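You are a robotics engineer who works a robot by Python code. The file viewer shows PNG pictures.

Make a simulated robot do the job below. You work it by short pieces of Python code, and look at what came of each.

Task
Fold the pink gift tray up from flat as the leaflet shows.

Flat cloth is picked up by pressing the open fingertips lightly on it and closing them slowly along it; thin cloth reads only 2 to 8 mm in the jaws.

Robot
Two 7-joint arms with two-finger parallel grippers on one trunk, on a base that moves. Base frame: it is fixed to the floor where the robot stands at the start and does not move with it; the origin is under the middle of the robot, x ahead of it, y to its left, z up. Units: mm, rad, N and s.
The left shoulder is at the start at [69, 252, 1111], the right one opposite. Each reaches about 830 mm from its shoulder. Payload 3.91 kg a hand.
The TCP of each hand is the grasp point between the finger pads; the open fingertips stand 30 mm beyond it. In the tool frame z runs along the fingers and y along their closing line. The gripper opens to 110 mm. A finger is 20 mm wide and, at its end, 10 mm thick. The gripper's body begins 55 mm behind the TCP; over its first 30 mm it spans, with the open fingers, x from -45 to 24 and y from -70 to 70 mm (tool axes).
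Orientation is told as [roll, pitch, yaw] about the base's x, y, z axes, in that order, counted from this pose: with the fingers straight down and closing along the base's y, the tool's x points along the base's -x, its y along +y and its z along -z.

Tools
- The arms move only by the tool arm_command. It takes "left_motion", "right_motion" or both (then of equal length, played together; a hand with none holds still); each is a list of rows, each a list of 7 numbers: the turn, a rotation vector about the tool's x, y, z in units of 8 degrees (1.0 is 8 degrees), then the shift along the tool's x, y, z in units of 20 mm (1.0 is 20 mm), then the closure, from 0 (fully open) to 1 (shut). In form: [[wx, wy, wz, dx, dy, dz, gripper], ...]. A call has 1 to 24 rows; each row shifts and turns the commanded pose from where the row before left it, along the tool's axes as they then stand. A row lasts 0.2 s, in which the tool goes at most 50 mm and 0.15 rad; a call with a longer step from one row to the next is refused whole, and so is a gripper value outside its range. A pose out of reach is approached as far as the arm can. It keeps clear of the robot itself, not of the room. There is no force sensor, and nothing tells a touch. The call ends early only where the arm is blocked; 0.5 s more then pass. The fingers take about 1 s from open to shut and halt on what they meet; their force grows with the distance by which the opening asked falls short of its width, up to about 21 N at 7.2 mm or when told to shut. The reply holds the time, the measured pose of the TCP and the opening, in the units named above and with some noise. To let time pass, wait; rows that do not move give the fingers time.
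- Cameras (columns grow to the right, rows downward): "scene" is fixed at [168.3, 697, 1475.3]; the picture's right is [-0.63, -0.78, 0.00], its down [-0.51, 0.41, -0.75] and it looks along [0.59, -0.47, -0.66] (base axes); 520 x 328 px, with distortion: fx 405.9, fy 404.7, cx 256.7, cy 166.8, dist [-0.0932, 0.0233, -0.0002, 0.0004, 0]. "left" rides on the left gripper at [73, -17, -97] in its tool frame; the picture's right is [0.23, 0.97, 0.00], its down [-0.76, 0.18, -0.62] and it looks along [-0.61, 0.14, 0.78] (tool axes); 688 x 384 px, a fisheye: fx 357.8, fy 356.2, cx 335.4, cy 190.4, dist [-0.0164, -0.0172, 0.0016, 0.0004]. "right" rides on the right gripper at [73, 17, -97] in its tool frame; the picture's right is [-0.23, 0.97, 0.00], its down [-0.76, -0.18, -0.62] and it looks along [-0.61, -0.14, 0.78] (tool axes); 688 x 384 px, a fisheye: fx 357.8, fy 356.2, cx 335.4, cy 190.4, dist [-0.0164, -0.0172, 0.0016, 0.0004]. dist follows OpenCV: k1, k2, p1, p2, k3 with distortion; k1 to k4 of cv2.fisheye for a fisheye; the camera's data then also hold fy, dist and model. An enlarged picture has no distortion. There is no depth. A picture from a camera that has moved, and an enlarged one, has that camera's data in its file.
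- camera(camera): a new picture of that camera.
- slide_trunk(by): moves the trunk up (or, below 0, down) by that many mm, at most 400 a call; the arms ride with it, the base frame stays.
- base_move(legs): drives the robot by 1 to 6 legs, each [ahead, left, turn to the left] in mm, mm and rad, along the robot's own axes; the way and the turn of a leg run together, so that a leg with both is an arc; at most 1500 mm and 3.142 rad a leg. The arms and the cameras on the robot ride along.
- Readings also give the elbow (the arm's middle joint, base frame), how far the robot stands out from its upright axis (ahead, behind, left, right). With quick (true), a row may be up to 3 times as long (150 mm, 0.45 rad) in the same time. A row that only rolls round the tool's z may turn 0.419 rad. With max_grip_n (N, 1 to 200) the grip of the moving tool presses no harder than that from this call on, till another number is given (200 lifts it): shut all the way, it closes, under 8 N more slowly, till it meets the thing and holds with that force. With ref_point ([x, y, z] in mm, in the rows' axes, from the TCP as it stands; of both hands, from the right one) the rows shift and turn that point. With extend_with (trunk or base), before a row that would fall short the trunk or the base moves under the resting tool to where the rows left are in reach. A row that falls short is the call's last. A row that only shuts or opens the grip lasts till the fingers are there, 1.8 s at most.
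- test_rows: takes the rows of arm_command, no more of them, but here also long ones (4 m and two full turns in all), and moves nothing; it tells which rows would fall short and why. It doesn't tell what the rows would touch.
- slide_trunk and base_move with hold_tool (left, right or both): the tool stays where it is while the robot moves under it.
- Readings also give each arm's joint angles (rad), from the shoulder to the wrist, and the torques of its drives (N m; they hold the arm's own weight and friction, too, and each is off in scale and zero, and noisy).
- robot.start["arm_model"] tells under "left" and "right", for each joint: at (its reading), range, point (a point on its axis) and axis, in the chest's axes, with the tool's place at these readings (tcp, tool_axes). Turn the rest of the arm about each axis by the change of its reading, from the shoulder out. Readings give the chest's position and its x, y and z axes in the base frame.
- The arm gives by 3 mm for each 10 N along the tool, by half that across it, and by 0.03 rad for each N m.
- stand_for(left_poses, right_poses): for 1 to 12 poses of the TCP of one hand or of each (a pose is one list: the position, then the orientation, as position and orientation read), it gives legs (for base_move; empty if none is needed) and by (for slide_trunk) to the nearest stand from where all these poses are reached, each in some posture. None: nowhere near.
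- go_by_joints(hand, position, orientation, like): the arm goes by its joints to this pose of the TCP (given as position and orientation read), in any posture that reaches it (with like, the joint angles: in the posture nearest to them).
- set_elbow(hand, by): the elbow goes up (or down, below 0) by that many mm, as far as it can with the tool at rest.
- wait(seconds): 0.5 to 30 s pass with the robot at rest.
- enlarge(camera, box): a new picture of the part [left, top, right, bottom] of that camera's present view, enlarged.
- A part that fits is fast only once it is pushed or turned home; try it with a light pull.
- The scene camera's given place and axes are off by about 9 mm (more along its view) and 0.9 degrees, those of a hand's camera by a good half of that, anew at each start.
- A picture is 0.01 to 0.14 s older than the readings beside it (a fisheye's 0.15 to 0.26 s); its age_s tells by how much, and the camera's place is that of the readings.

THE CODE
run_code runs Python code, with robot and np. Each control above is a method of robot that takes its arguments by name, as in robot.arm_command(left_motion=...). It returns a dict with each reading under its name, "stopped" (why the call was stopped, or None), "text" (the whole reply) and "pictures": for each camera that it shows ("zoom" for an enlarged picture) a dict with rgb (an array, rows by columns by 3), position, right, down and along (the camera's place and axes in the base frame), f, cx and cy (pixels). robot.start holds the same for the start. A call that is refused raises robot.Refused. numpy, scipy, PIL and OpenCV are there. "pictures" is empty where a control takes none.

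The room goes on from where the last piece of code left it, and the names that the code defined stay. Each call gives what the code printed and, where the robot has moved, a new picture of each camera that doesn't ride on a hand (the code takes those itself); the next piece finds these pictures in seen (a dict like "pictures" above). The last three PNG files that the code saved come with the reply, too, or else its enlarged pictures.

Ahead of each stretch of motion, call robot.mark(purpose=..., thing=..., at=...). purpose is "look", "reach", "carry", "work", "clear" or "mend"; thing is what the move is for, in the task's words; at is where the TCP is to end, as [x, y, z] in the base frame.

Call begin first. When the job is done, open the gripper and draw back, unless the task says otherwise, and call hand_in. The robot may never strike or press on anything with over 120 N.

Request:
begin()

```text
The code runs in /workdir/runs/start0.
time_s: 0.0
left_position: [349.7, 312.2, 1110.8]
left_orientation: [0.0, 0.001, 0.001]
left_grip_width: 110.1
left_joint angles: [0.25, 2.075, 0.717, 2.199, 2.204, -1.592, 0.883]
left_joint torques: [7.7, 9.17, 6.12, -3.96, -0.01, 0.0, -0.03]
left_elbow: [135.5, 536.3, 1275.9]
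right_position: [499.0, -16.9, 1040.8]
right_orientation: [0.0, -0.002, 0.002]
right_grip_width: 110.1
right_joint angles: [2.285, 0.243, -1.485, 1.531, -1.374, 1.71, -1.831]
right_joint torques: [19.65, 1.12, 7.72, 0.6, 0.11, 0.04, -0.06]
right_elbow: [393.7, -303.1, 1182.6]
trunk travel left (down, up): [-375.0, 139.0]
robot x, y, heading: [-2.0, -2.8, -0.002]
stands out: [543.0, 300.0, 612.0, 366.0]
chest position: [51.0, -1.0, 1120.6]
chest axes: [[0.8749, 0.0, -0.4843], [0.0, 1.0, 0.0], [0.4843, 0.0, 0.8749]]
at 0 s; pictures: scene
```

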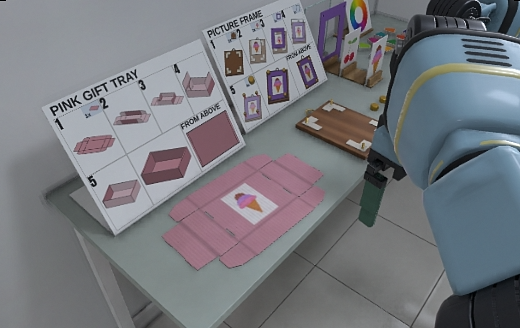

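```python
from PIL import Image
import cv2
print(robot.start.keys())
print(robot.start['arm_model'])
r=robot.enlarge(camera='scene',box=[35,35,255,240])
print(r['text'])
Image.fromarray(r['pictures']['zoom']['rgb']).save('leaf.png')
r=robot.enlarge(camera='scene',box=[150,140,340,280])
Image.fromarray(r['pictures']['zoom']['rgb']).save('blank.png')
print({k:v for k,v in r['pictures']['zoom'].items() if k!='rgb'},r['pictures']['zoom']['rgb'].shape)
```

```text
dict_keys(['stopped', 'text', 'time_s', 'left_position', 'left_orientation', 'left_grip_width', 'left_joint angles', 'left_joint torques', 'left_elbow', 'right_position', 'right_orientation', 'right_grip_width', 'right_joint angles', 'right_joint torques', 'right_elbow', 'trunk travel left (down, up)', 'robot x, y, heading', 'stands out', 'chest position', 'chest axes', 'pictures', 'arm_model'])
{'left': {'at': [0.24871, 2.07432, 0.71698, 2.19929, 2.20435, -1.59122, 0.88296], 'range': [[-1.15192, 2.96706], [-0.40143, 2.56563], [-2.56563, 2.56563], [0.03491, 2.51327], [-2.86234, 2.86234], [-2.00713, 2.00713], [-3.00197, 3.00197]], 'point': [[20.0, 182.0, 0.0], [20.0, 252.0, 0.0], [8.1, 339.4, 46.7], [-1.9, 534.0, 177.9], [59.3, 473.8, 234.5], [173.4, 312.6, 302.7], [200.1, 312.6, 254.6]], 'axis': [[0.0, -1.0, 0.0], [0.9692, 0.0, 0.2462], [0.1188, -0.8759, -0.4677], [0.7994, 0.3637, -0.4781], [-0.5462, 0.7715, -0.3263], [-0.6749, -0.6361, -0.3741], [-0.4849, 0.0001, 0.8746]], 'slides': [False, False, False, False, False, False, False], 'tcp': [265.6, 312.6, 136.5], 'tool_axes': [[-0.8746, -0.0016, -0.4849], [-0.0013, 1.0, -0.0009], [0.4849, -0.0001, -0.8746]]}, 'right': {'at': [2.28394, 0.2426, -1.4858, 1.53065, -1.37357, 1.71112, -1.83033], 'range': [[-1.15192, 2.96706], [-0.40143, 2.56563], [-2.56563, 2.56563], [0.03491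, 2.51327], [-2.86234, 2.86234], [-2.00713, 2.00713], [-3.00197, 3.00197]], 'point': [[20.0, -182.0, 0.0], [20.0, -252.0, 0.0], [93.3, -276.0, 63.4], [268.1, -302.9, 218.0], [305.2, -217.2, 260.9], [337.5, -17.3, 312.3], [364.2, -17.3, 264.2]], 'axis': [[0.0, -1.0, 0.0], [0.6542, 0.0, -0.7563], [0.7342, -0.2402, 0.635], [-0.6672, -0.0823, 0.7403], [0.1548, 0.9568, 0.246], [-0.8452, 0.2572, -0.4686], [0.4849, 0.0002, -0.8746]], 'slides': [False, False, False, False, False, False, False], 'tcp': [429.7, -17.3, 146.1], 'tool_axes': [[-0.8746, 0.0007, -0.4849], [0.0005, 1.0, 0.0005], [0.4849, 0.0002, -0.8746]]}}
1.54 times; it has an f, cx and cy of its own
{'position': array([ 168.3,  697. , 1475.3]), 'right': array([-0.6287, -0.7776,  0.    ]), 'down': array([-0.5114,  0.4135, -0.7534]), 'along': array([ 0.5858, -0.4737, -0.6576]), 'f': 934.6, 'cx': 287.6, 'cy': 62.2, 'age_s': 0.082} (327, 520, 3)
at 0 s; pictures: leaf.png, blank.png
```

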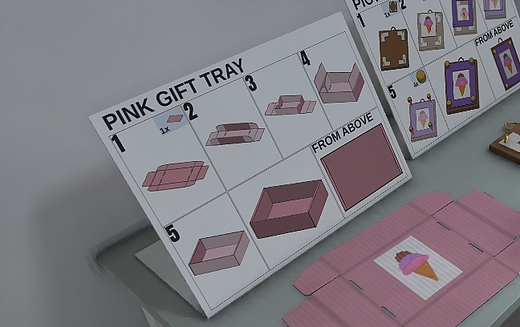

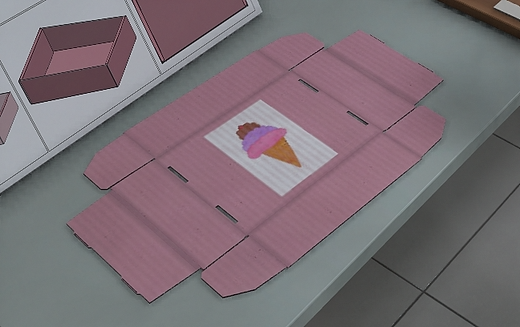

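```python
def zoom(cam,box,name=None,scale=2):
    r=robot.enlarge(camera=cam,box=box)
    p=r['pictures']['zoom']
    if name:
        im=Image.fromarray(p['rgb'])
        im=im.resize((im.width*scale,im.height*scale),Image.LANCZOS)
        im.save(name)
    return p
zoom('scene',[60,95,160,160],'a.png')
zoom('scene',[140,60,230,115],'b.png')
zoom('scene',[90,145,200,215],'c.png')
```

```text
at 0 s; pictures: a.png, b.png, c.png
```

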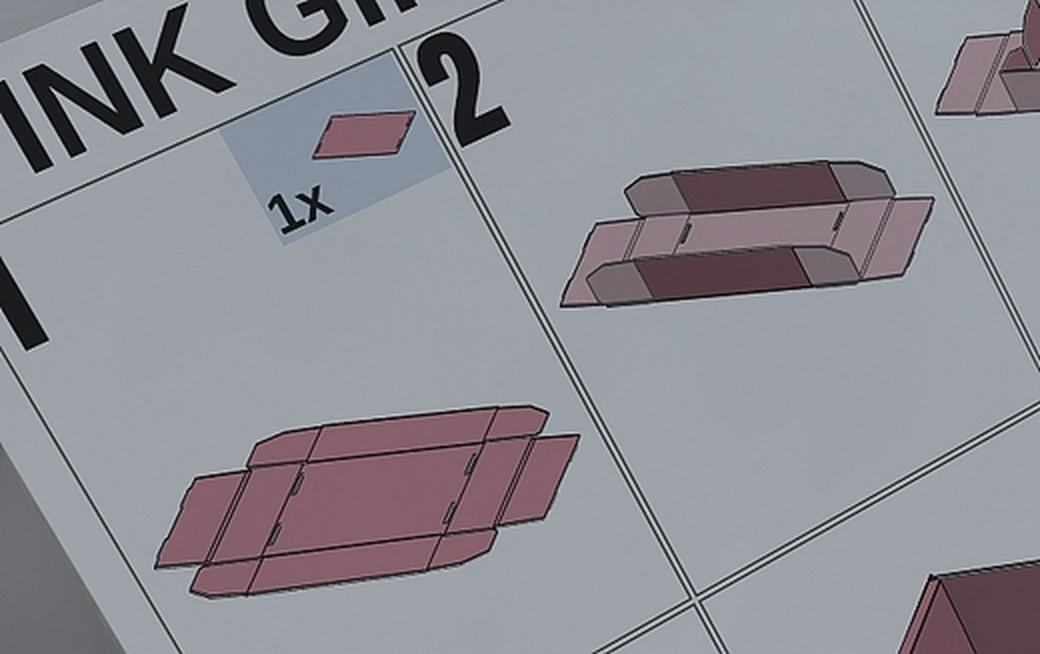

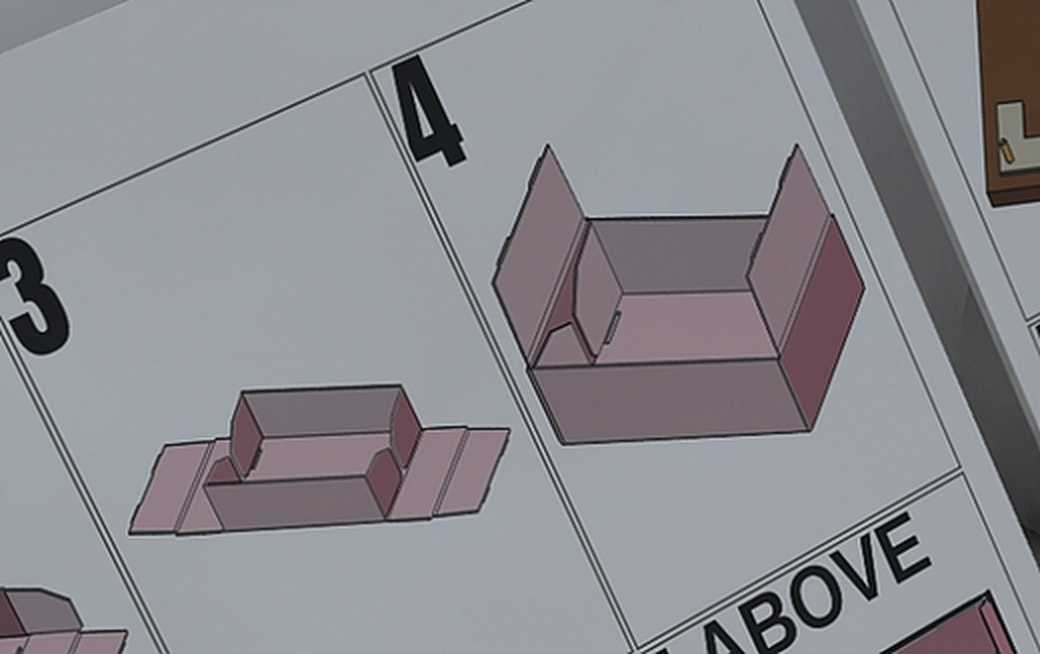

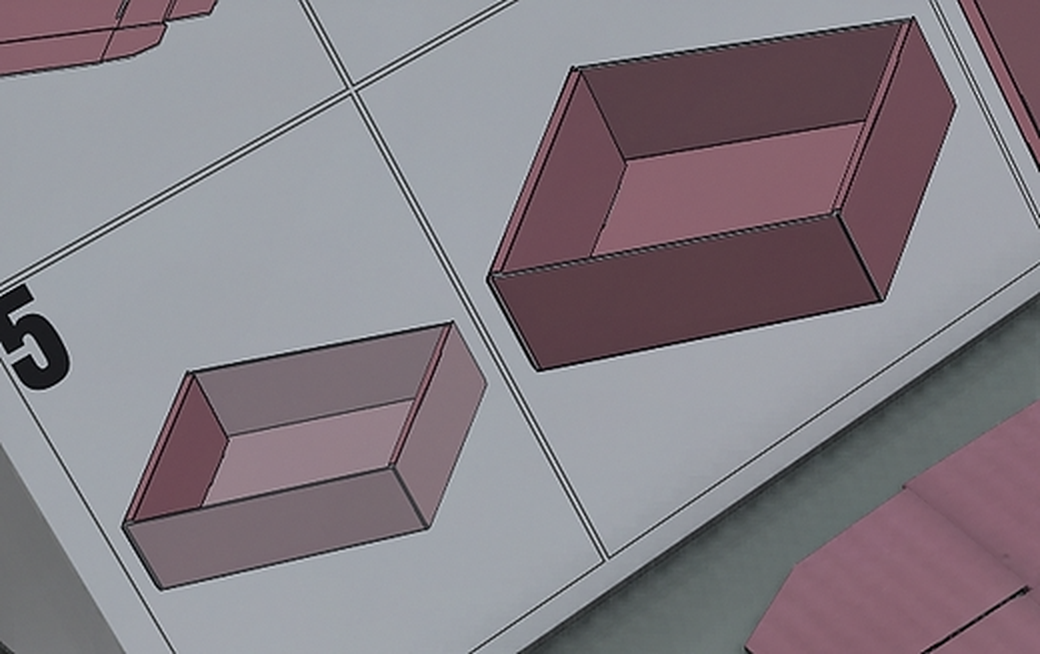

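```python
pl=robot.camera(camera='left')['pictures']['left']
pr=robot.camera(camera='right')['pictures']['right']
ps=robot.camera(camera='scene')['pictures']['scene']
for n,p in (('l',pl),('r',pr),('s',ps)):
    print({k:v for k,v in p.items() if k!='rgb'})
    im=Image.fromarray(p['rgb']); im.resize((im.width*2,im.height*2),Image.LANCZOS).save(n+'.png')
```

```text
{'position': array([ 277. ,  294.5, 1205.9]), 'right': array([-2.300e-01,  9.732e-01, -3.000e-04]), 'down': array([0.761 , 0.1801, 0.6233]), 'along': array([ 0.6066,  0.1432, -0.782 ]), 'f': 357.8, 'cx': 335.4, 'cy': 190.4, 'fy': 356.2, 'dist': array([-0.0164, -0.0172,  0.0016,  0.0004]), 'model': 'fisheye', 'age_s': 0.2}
{'position': array([ 425.1,   -2.1, 1135.8]), 'right': array([2.285e-01, 9.736e-01, 4.000e-04]), 'down': array([ 0.761 , -0.1789,  0.6236]), 'along': array([ 0.6072, -0.1421, -0.7818]), 'f': 357.8, 'cx': 335.4, 'cy': 190.4, 'fy': 356.2, 'dist': array([-0.0164, -0.0172,  0.0016,  0.0004]), 'model': 'fisheye', 'age_s': 0.25}
{'position': array([ 168.3,  697. , 1475.3]), 'right': array([-0.6287, -0.7776,  0.    ]), 'down': array([-0.5114,  0.4135, -0.7534]), 'along': array([ 0.5858, -0.4737, -0.6576]), 'f': 405.9, 'cx': 256.7, 'cy': 166.8, 'fy': 404.7, 'dist': array([-0.0932,  0.0233, -0.0002,  0.0004,  0.    ]), 'model': 'radial', 'age_s': 0.082}
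at 0 s; pictures: l.png, r.png, s.png
```

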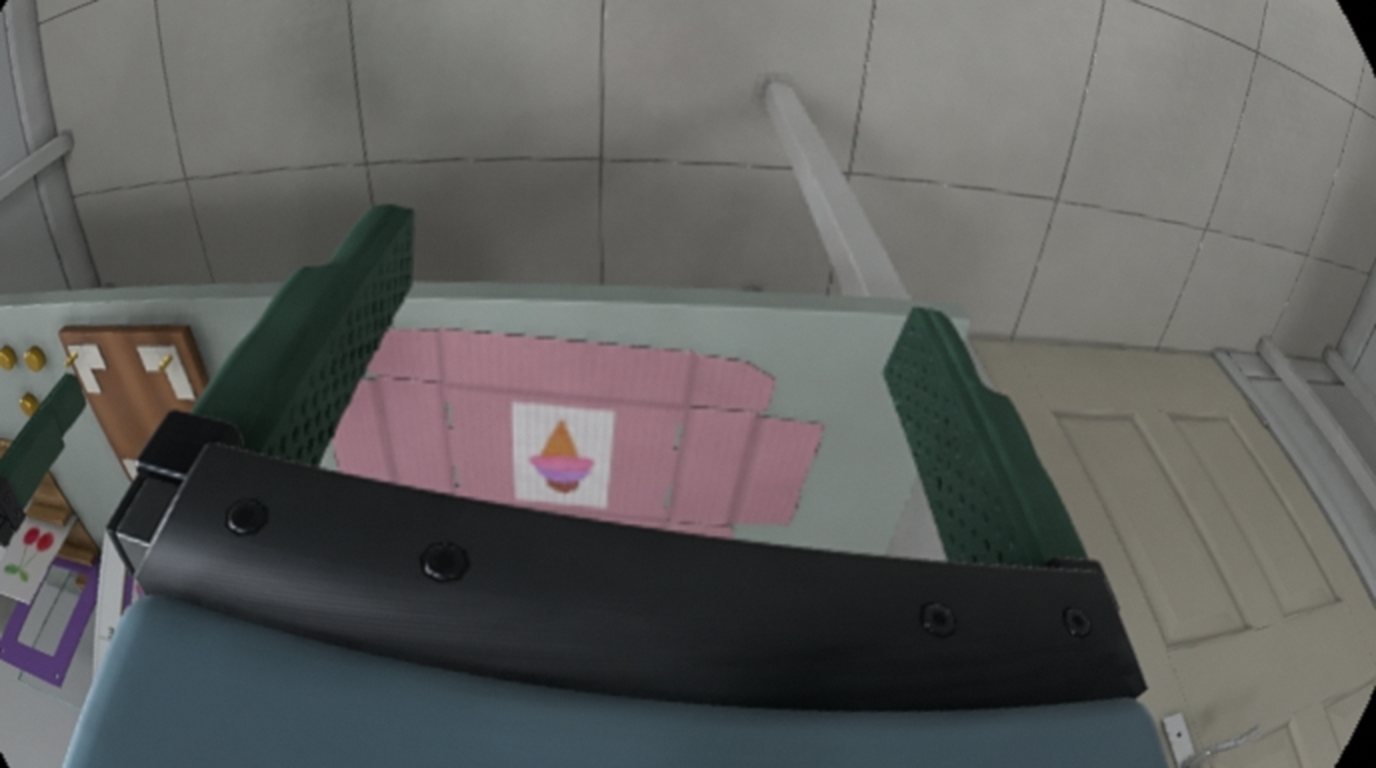

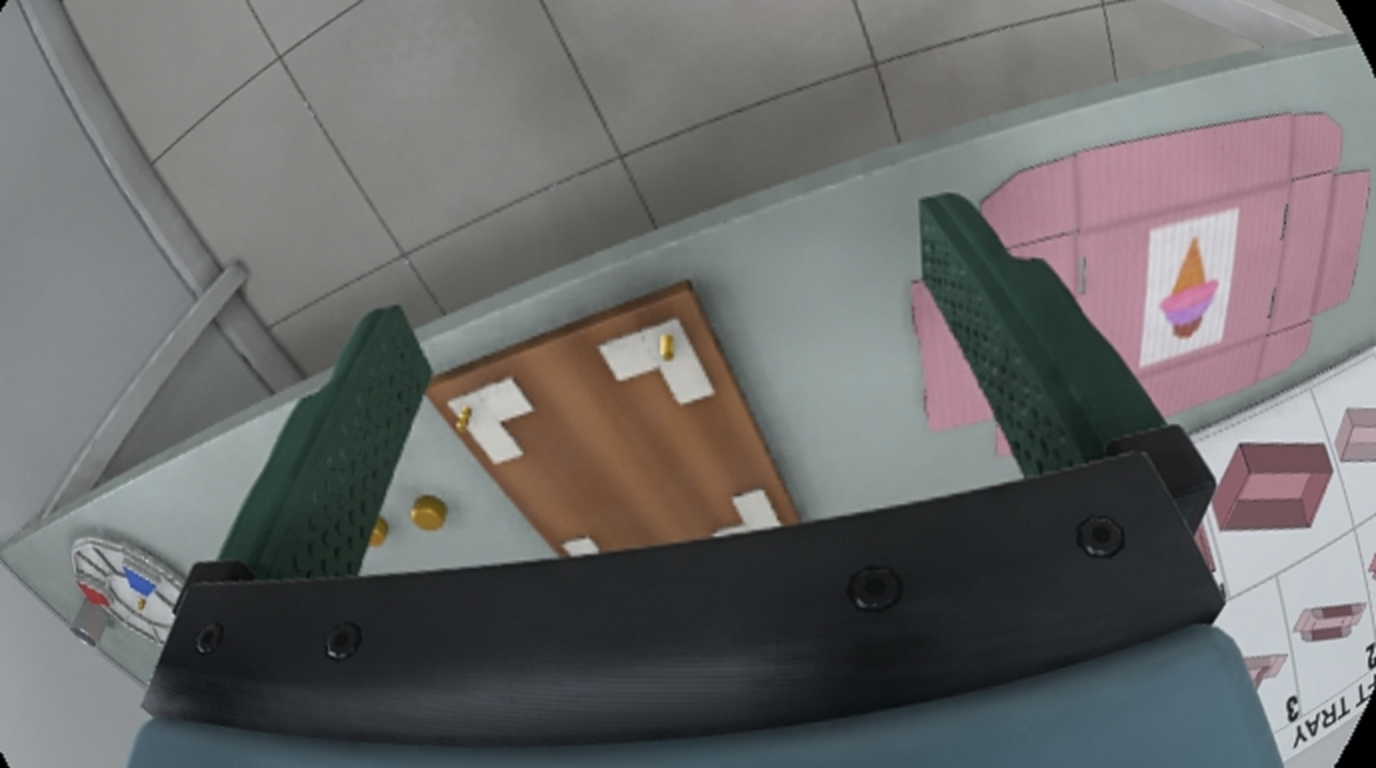

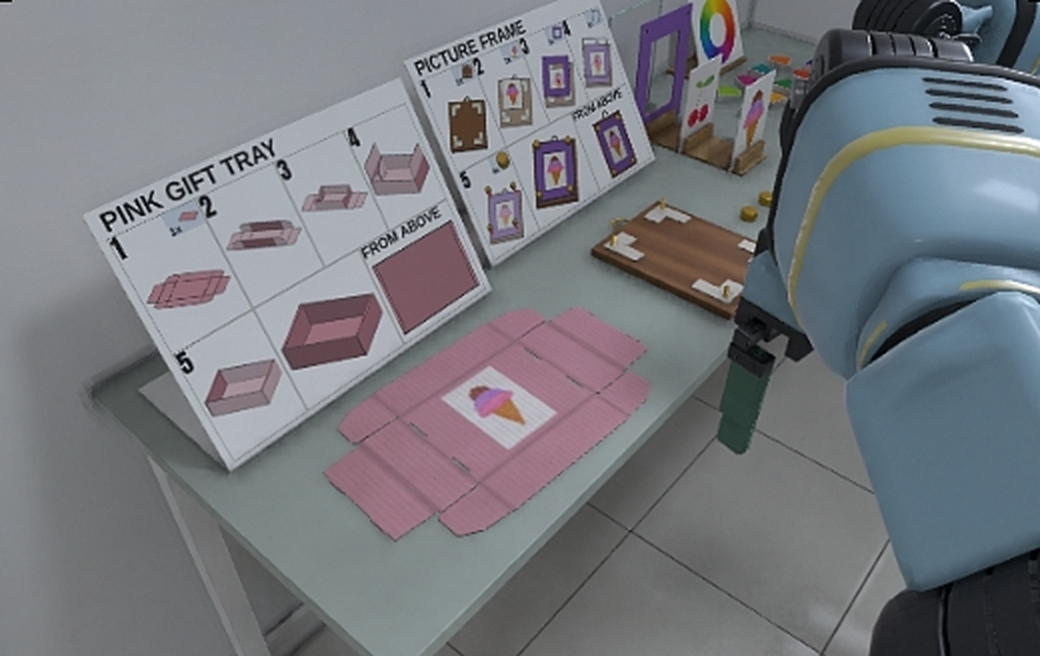

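```python
zl=zoom('left',[165,150,425,280],'a.png')
zr=zoom('right',[450,40,688,240],'b.png')
zs=zoom('scene',[155,145,335,275],'c.png',3)
for p in (zl,zr,zs): print({k:v for k,v in p.items() if k!='rgb'},p['rgb'].shape)
```

```text
{'position': array([ 277. ,  294.5, 1205.9]), 'right': array([-2.300e-01,  9.732e-01, -3.000e-04]), 'down': array([0.761 , 0.1801, 0.6233]), 'along': array([ 0.6066,  0.1432, -0.782 ]), 'f': 865.6, 'cx': 460.8, 'cy': 276.0, 'age_s': 0.2} (688, 688, 3)
{'position': array([ 425.1,   -2.1, 1135.8]), 'right': array([2.285e-01, 9.736e-01, 4.000e-04]), 'down': array([ 0.761 , -0.1789,  0.6236]), 'along': array([ 0.6072, -0.1421, -0.7818]), 'f': 289.3, 'cx': 67.4, 'cy': 620.3, 'age_s': 0.25} (688, 688, 3)
{'position': array([ 168.3,  697. , 1475.3]), 'right': array([-0.6287, -0.7776,  0.    ]), 'down': array([-0.5114,  0.4135, -0.7534]), 'along': array([ 0.5858, -0.4737, -0.6576]), 'f': 1007.3, 'cx': 289.6, 'cy': 54.5, 'age_s': 0.082} (327, 520, 3)
at 0 s; pictures: a.png, b.png, c.png
```

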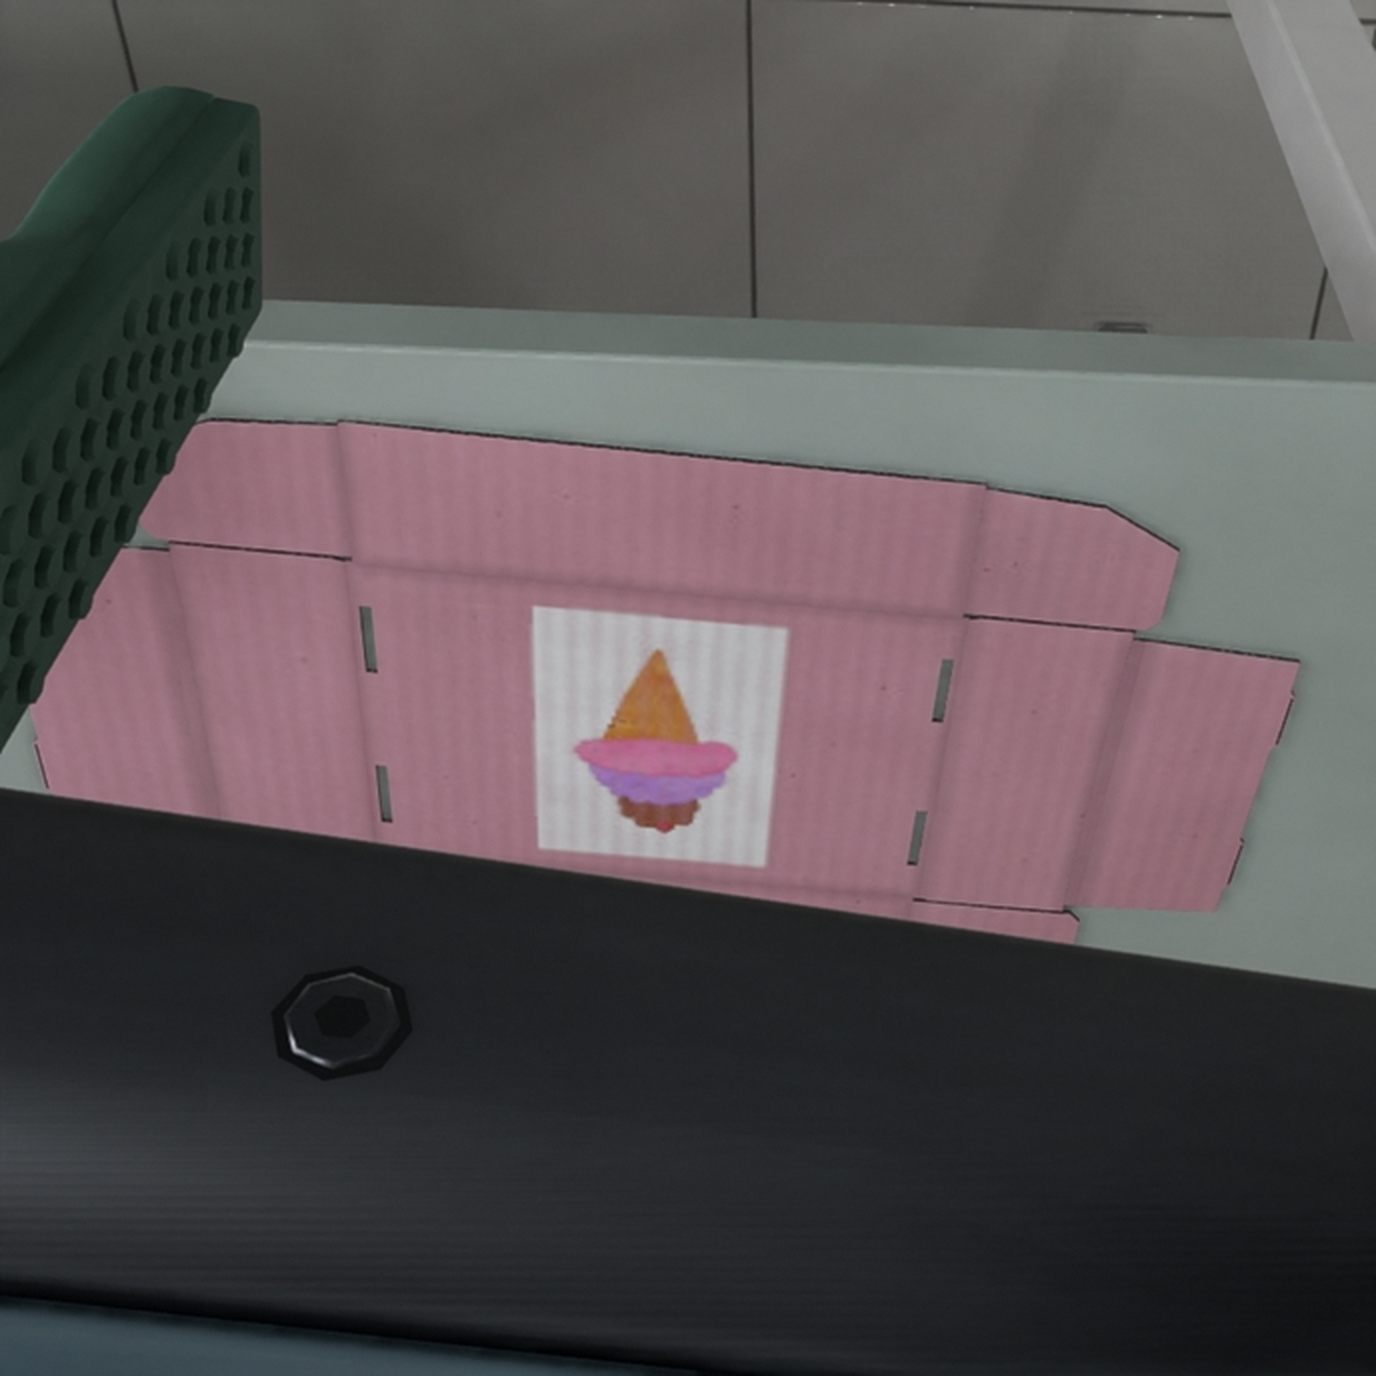

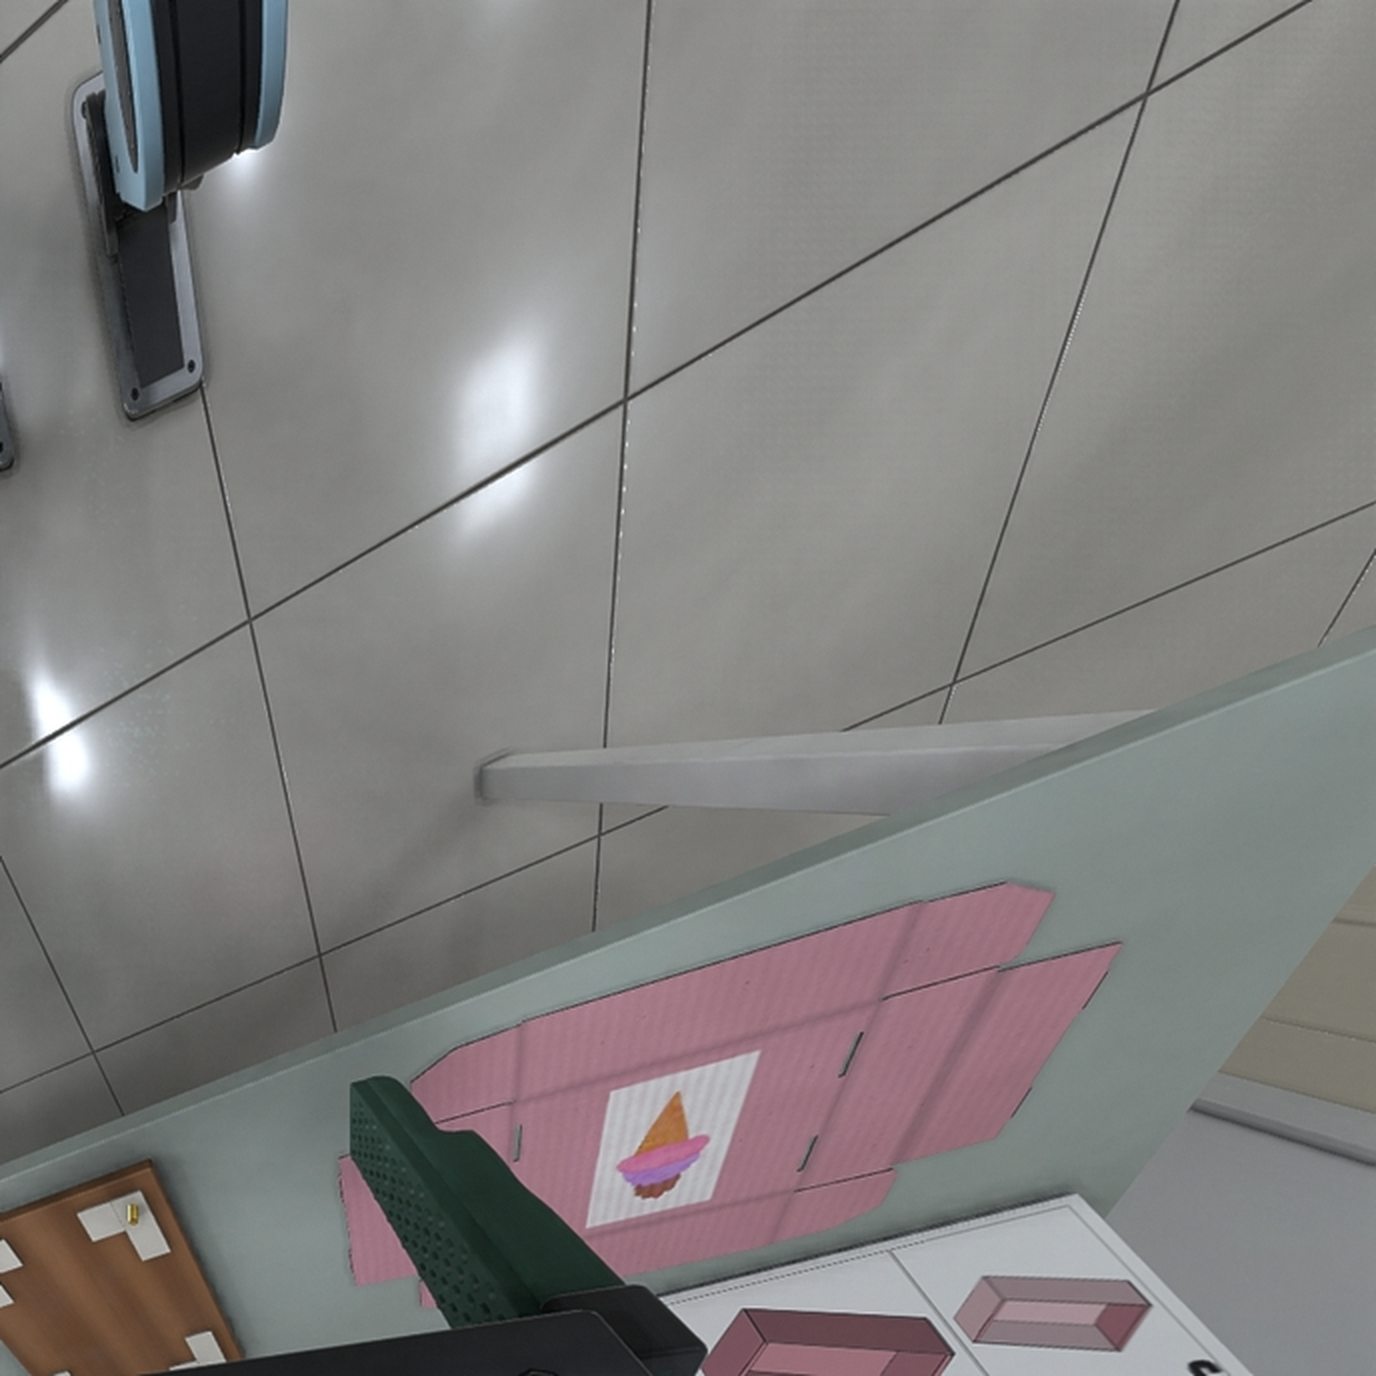

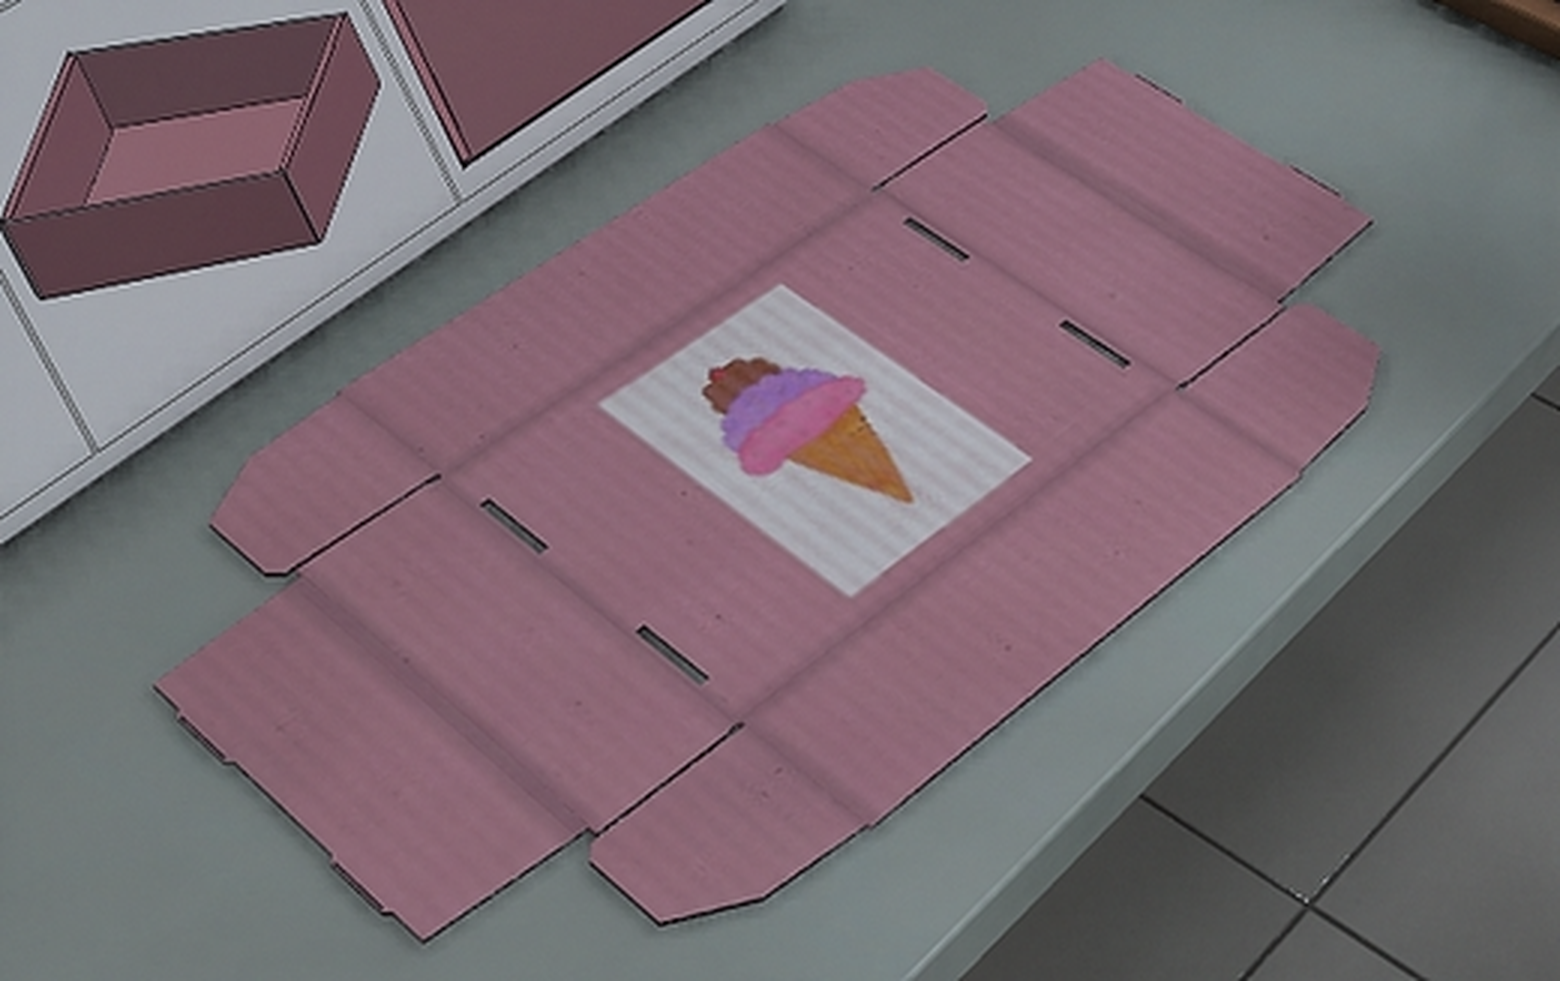

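```python
from scipy.spatial.transform import Rotation as Rot
from scipy.optimize import least_squares
def ray(p,u,v,s=1):
    u=(u+0.5)/s-0.5; v=(v+0.5)/s-0.5
    if 'dist' in p and p.get('model') is not None:
        K=np.array([[p['f'],0,p['cx']],[0,p['fy'],p['cy']],[0,0,1]])
        pt=np.array([[[u,v]]],float)
        q=(cv2.fisheye.undistortPoints(pt,K,p['dist']) if p['model']=='fisheye' else cv2.undistortPoints(pt,K,p['dist']))[0,0]
        x,y=q
    else:
        x=(u-p['cx'])/p['f']; y=(v-p['cy'])/p['f']
    d=p['right']*x+p['down']*y+p['along']
    return p['position'],d/np.linalg.norm(d)
def tri(rs):
    A=np.zeros((3,3));b=np.zeros(3)
    for o,d in rs:
        M=np.eye(3)-np.outer(d,d);A+=M;b+=M@o
    X=np.linalg.solve(A,b)
    return X,[round(float(np.linalg.norm(np.cross(X-o,d))),1) for o,d in rs]
def onz(r,z):
    o,d=r; return o+d*(z-o[2])/d[2]
np.set_printoptions(precision=1,suppress=True,linewidth=160)
pts={'s_nl':((788,628),(851,597),(760,1051)),'s_nr':((532,606),(1032,459),(611,1092)),'s_fl':((765,866),(598,405),(711,1199)),'s_fr':((539,848),(781,284),(586,1228)),
'f_nl':((965,616),(742,725),(883,999)),'f_nr':((351,559),(1180,387),(514,1102)),'f_fl':((914,899),(440,477),(796,1191)),
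'w_nl':((986,485),(872,826),(922,901)),'w_nr':((339,421),(1302,474),(521,1022)),
'e_nl':((1299,660),(424,939),(1121,942)),'e_fl':((1217,911),(153,685),(997,1135)),'ear1':((1107,507),(764,897),(1008,882)),'ear2':((1179,549),(661,922),(1054,893))}
for k,(a,b,c) in pts.items():
    ra,rb,rc=ray(zl,*a,2),ray(zs,*b,3),ray(zr,*c,2)
    print(k,*tri([ra,rb,rc]),*tri([ra,rc]))
```

```text
s_nl [631.8 333.2 795.1] [3.2, 4.0, 2.1] [636.4 335.7 792.2] [0.8, 0.8]
s_nr [640.9 254.4 794.5] [3.7, 4.2, 1.8] [645.3 256.  791.9] [1.4, 1.4]
s_fl [744.  345.3 794.8] [3.4, 4.1, 2.6] [750.9 348.6 790.9] [0.5, 0.5]
s_fr [753.  266.1 793.9] [4.2, 4.6, 2.6] [761.  268.8 789.3] [1.0, 1.0]
f_nl [613.7 386.7 796. ] [2.6, 3.8, 1.9] [617.1 388.6 794.4] [0.6, 0.6]
f_nr [635.3 197.7 793.5] [4.8, 4.3, 2.0] [641.  199.5 788.9] [2.0, 2.0]
f_fl [749.4 400.7 794.8] [3.2, 4.3, 3.0] [756.5 404.7 791. ] [0.2, 0.2]
w_nl [563.3 380.2 795.7] [2.8, 3.5, 1.5] [566.2 382.1 794. ] [1.0, 1.0]
w_nr [584.3 193.5 792.7] [4.7, 3.8, 1.6] [587.9 194.7 790.1] [2.6, 2.6]
e_nl [609.4 495.1 795. ] [1.8, 2.8, 2.0] [612.6 498.1 792.8] [0.0, 0.0]
e_fl [730.7 509.2 795.1] [2.8, 3.0, 2.2] [736.4 514.  791.5] [0.5, 0.5]
ear1 [563.3 417.2 795.6] [2.5, 3.3, 1.6] [566.2 419.3 793.9] [0.7, 0.7]
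ear2 [574.2 443.2 795.4] [2.1, 3.1, 1.7] [577.  445.5 793.6] [0.4, 0.4]
at 0 s; pictures: none, as the robot has not moved
```

```python
z1=zoom('scene',[155,215,245,272],'a.png',3)
z2=zoom('scene',[245,148,335,205],'b.png',3)
z3=zoom('left',[335,165,425,270],'c.png',2)
```

```text
at 0 s; pictures: a.png, b.png, c.png
```

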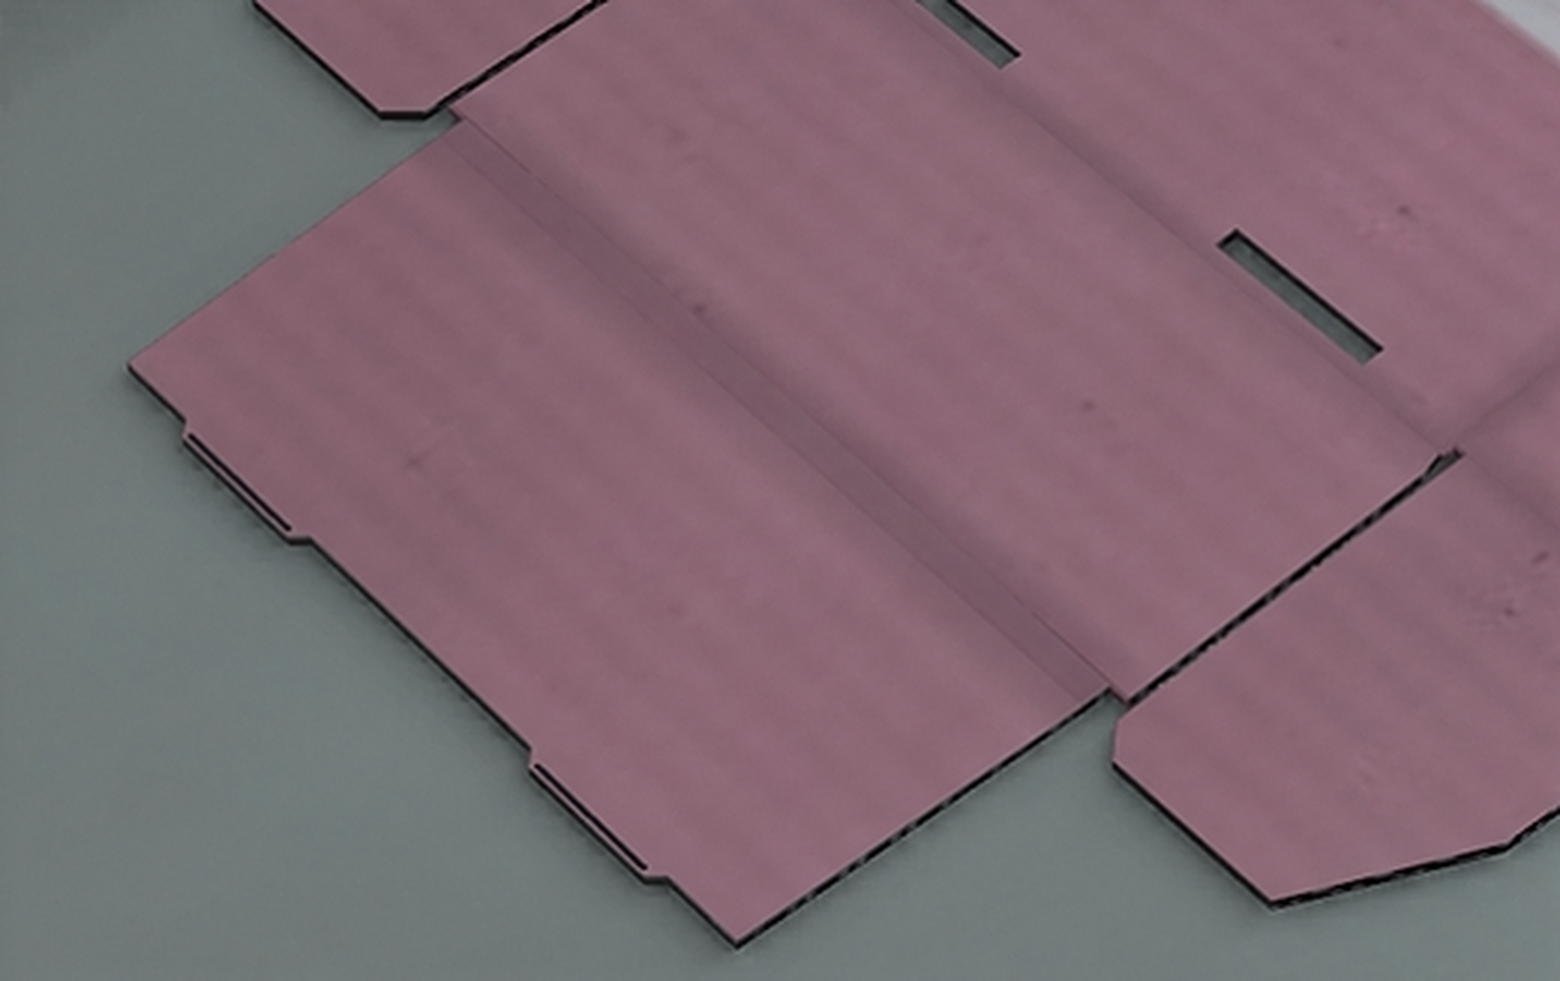

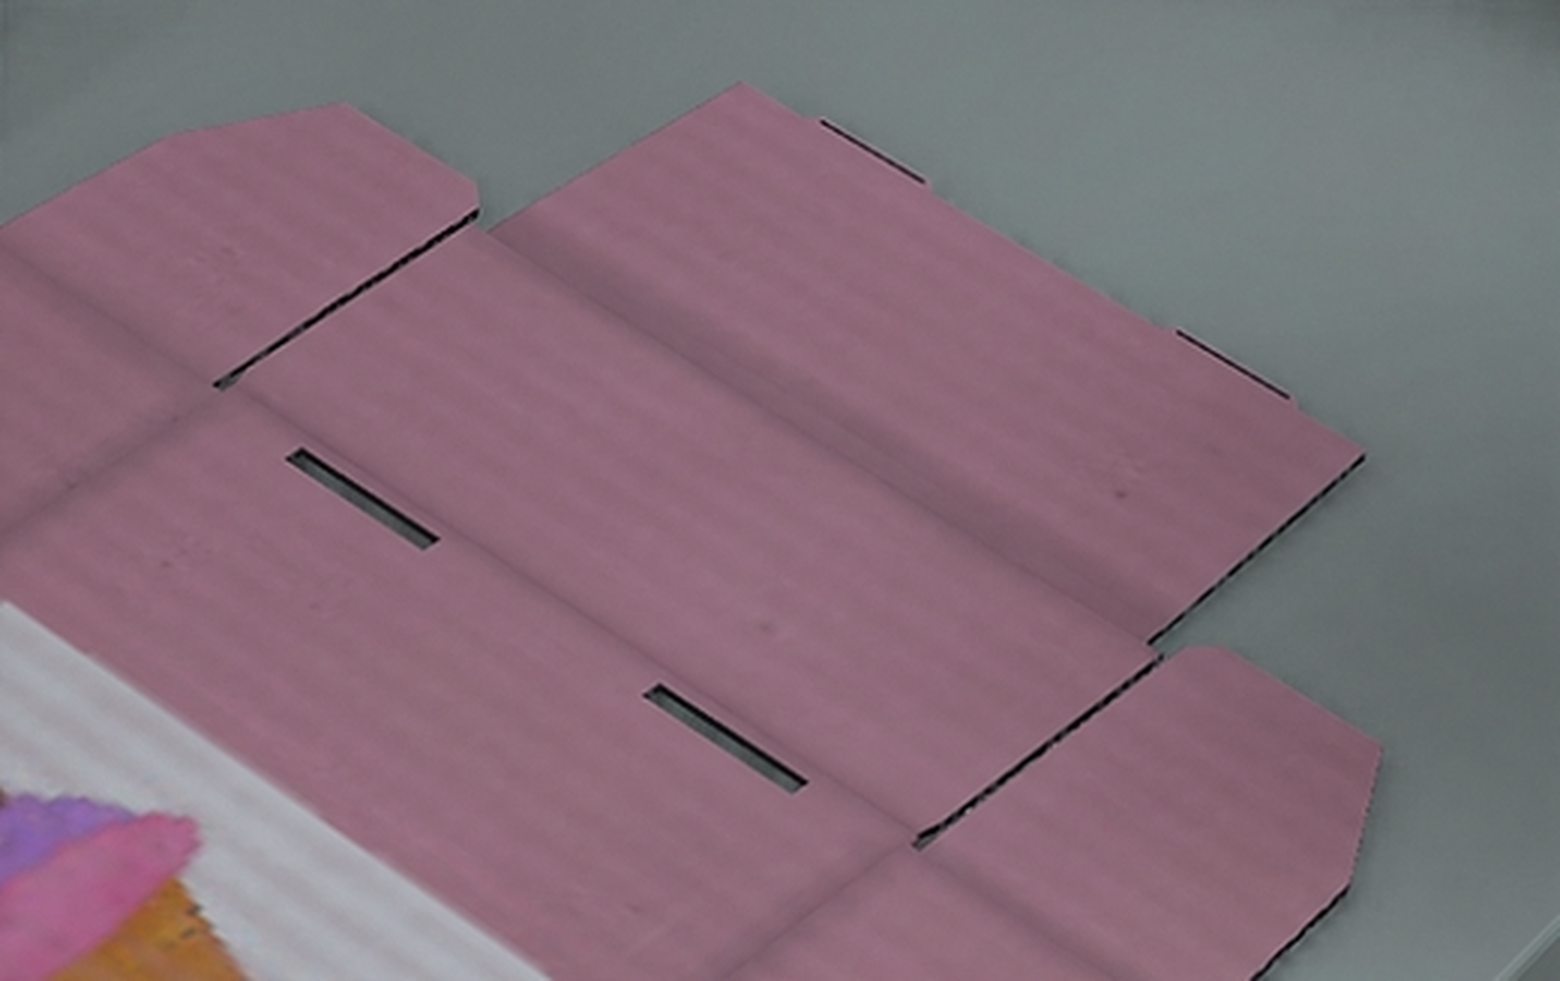

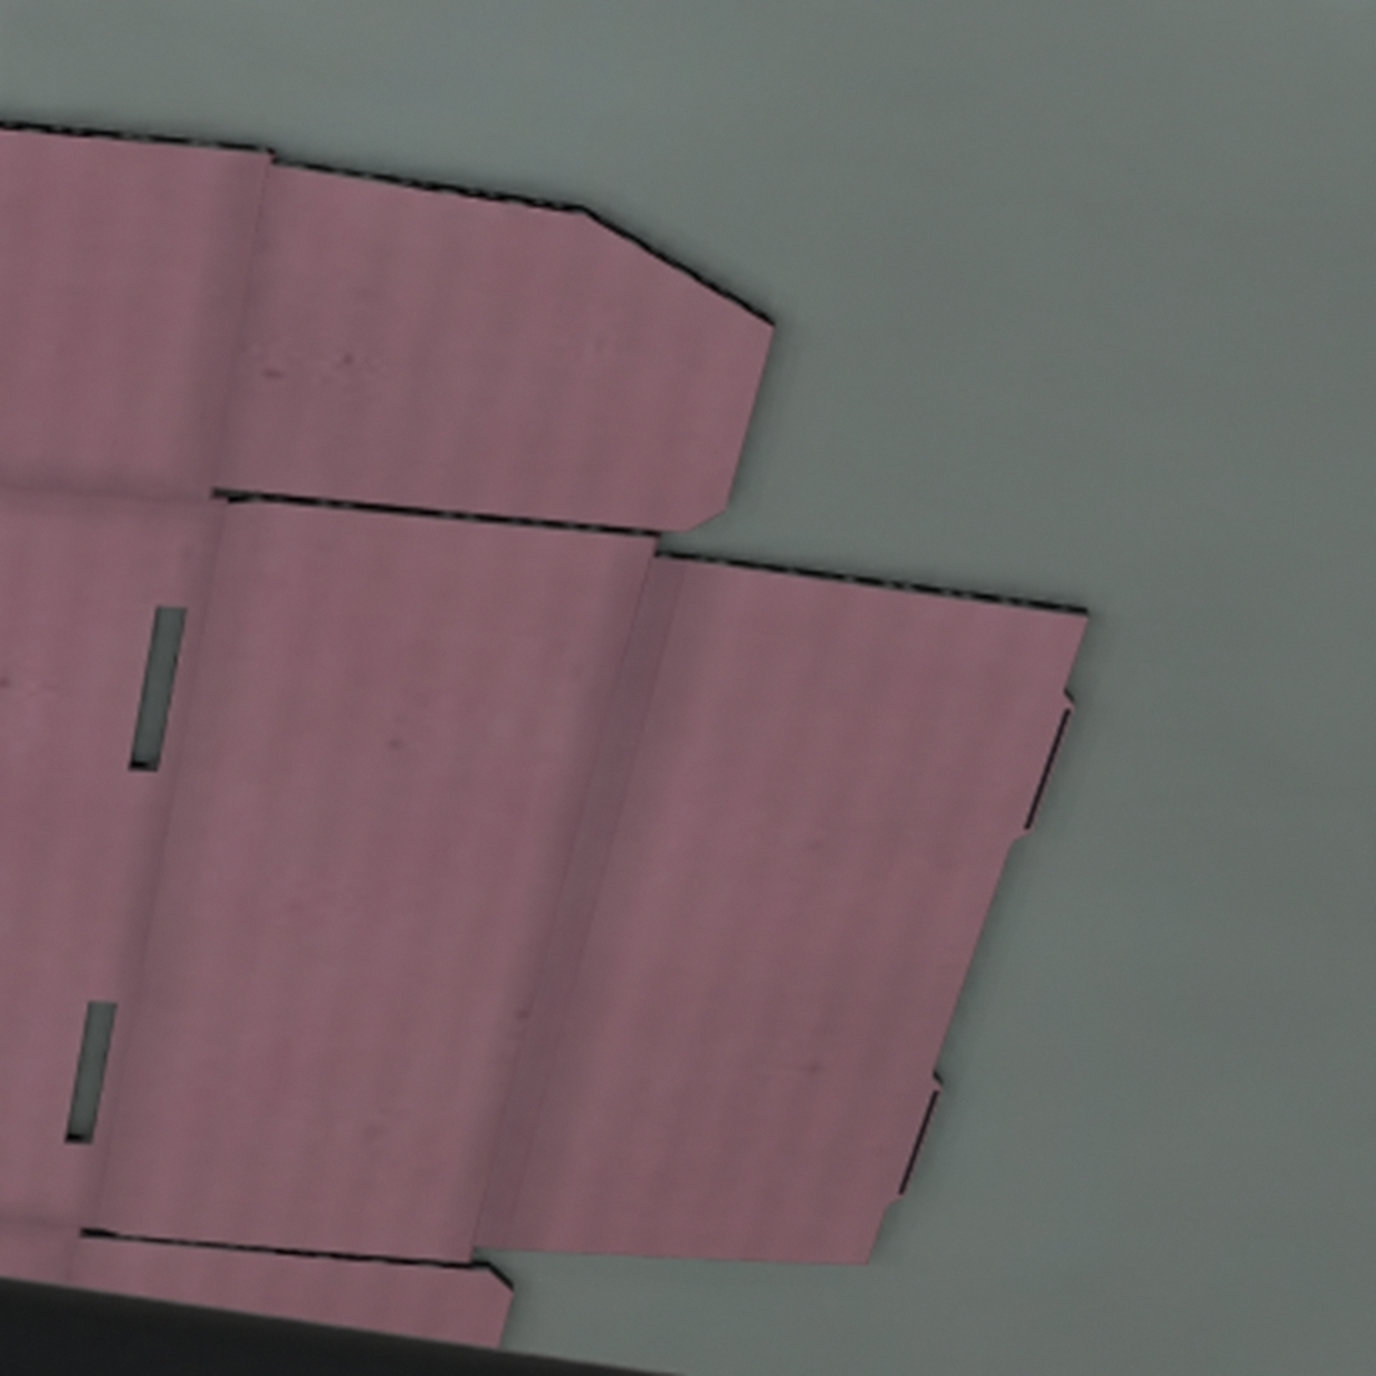

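```python
def proj(p,X):
    X=np.atleast_2d(X)-p['position']
    c=np.stack([X@p['right'],X@p['down'],X@p['along']],1)
    if p.get('model') is not None:
        K=np.array([[p['f'],0,p['cx']],[0,p['fy'],p['cy']],[0,0,1]])
        if p['model']=='fisheye':
            return cv2.fisheye.projectPoints(c[None].astype(float),np.zeros(3),np.zeros(3),K,p['dist'])[0][0]
        return cv2.projectPoints(c.astype(float),np.zeros(3),np.zeros(3),K,p['dist'])[0][:,0]
    return np.stack([p['cx']+p['f']*c[:,0]/c[:,2],p['cy']+p['f']*c[:,1]/c[:,2]],1)
def corr(p,e):
    q=dict(p); B=np.stack([p['right'],p['down'],p['along']],1)
    B2=B@Rot.from_rotvec(e[3:]).as_matrix()
    q['position']=p['position']+B@e[:3]; q['right'],q['down'],q['along']=B2.T
    return q
keys=list(pts)
def res(x):
    r=[]
    cams=[corr(zl,x[0:6]),corr(zs,x[6:12]),corr(zr,x[12:18])]
    z=x[18]
    for i,k in enumerate(keys):
        X=np.array([x[19+2*i],x[20+2*i],z])
        for c,uv,s in zip(cams,pts[k],(2,3,2)):
            r+=list((proj(c,X)[0]-((np.array(uv)+.5)/s-.5))/0.7)
    for j,(a,b) in enumerate(((3,0.005),(6,0.009),(3,0.005))):
        r+=list(x[6*j:6*j+3]/a)+list(x[6*j+3:6*j+6]/b)
    return np.array(r)
x0=np.zeros(19+2*len(keys));x0[18]=793
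for i,k in enumerate(keys): x0[19+2*i:21+2*i]=onz(ray(zl,*pts[k][0],2),793)[:2]
so=least_squares(res,x0,x_scale='jac');x=so.x
print(so.cost,x[18],np.sqrt(np.linalg.inv(so.jac.T@so.jac)[18,18]))
for j in range(3): print(x[6*j:6*j+3],np.degrees(x[6*j+3:6*j+6]))
P={k:x[19+2*i:21+2*i] for i,k in enumerate(keys)}
print(P)
E={'left':x[0:6].copy(),'scene':x[6:12].copy(),'right':x[12:18].copy()}
ZB=x[18]
C=(P['s_nl']+P['s_nr']+P['s_fl']+P['s_fr'])/4
d=P['f_nl']-P['f_nr']+P['w_nl']-P['w_nr']; yaw=np.arctan2(-d[0],d[1]); print(C,np.degrees(yaw))
def rect(p,C,yaw,z,hw=150,hl=240,s=3):
    # top view: image up = +u (far), image left = +v
    V,U=np.meshgrid(np.arange(hl,-hl,-1/s),np.arange(hw,-hw,-1/s))
    c,sn=np.cos(yaw),np.sin(yaw)
    X=np.stack([C[0]+c*U-sn*V,C[1]+sn*U+c*V,np.full_like(U,z)],-1).reshape(-1,3)
    uv=proj(p,X).reshape(*U.shape,2).astype(np.float32)
    return cv2.remap(p['rgb'],uv[...,0],uv[...,1],cv2.INTER_CUBIC)
Image.fromarray(rect(corr(zs,E['scene']),C,yaw,ZB)).save('a.png')
Image.fromarray(rect(corr(ps,E['scene']),C,0,ZB,350,500,1.4)).save('b.png')
```

```text
12.128416920447895 795.8295914104333 4.124458658292048
[-1.7 -0.4 -3.3] [ 0.1 -0.2  0.3]
[-1.   2.1  0. ] [ 0.4 -0.1 -0. ]
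[2.2 0.1 2.5] [-0.1  0.1 -0.2]
{'s_nl': array([633. , 331.6]), 's_nr': array([641.7, 252.6]), 's_fl': array([745. , 343.7]), 's_fr': array([753.3, 264.5]), 'f_nl': array([615.3, 385.2]), 'f_nr': array([635.5, 196.5]), 'f_fl': array([750.5, 399.2]), 'w_nl': array([564.8, 378.7]), 'w_nr': array([584.5, 192.2]), 'e_nl': array([610.6, 493.5]), 'e_fl': array([732.3, 507.9]), 'ear1': array([564.8, 415.8]), 'ear2': array([575.6, 441.8])}
[693.3 298.1] 6.053126902446581
at 0 s; pictures: a.png, b.png
```

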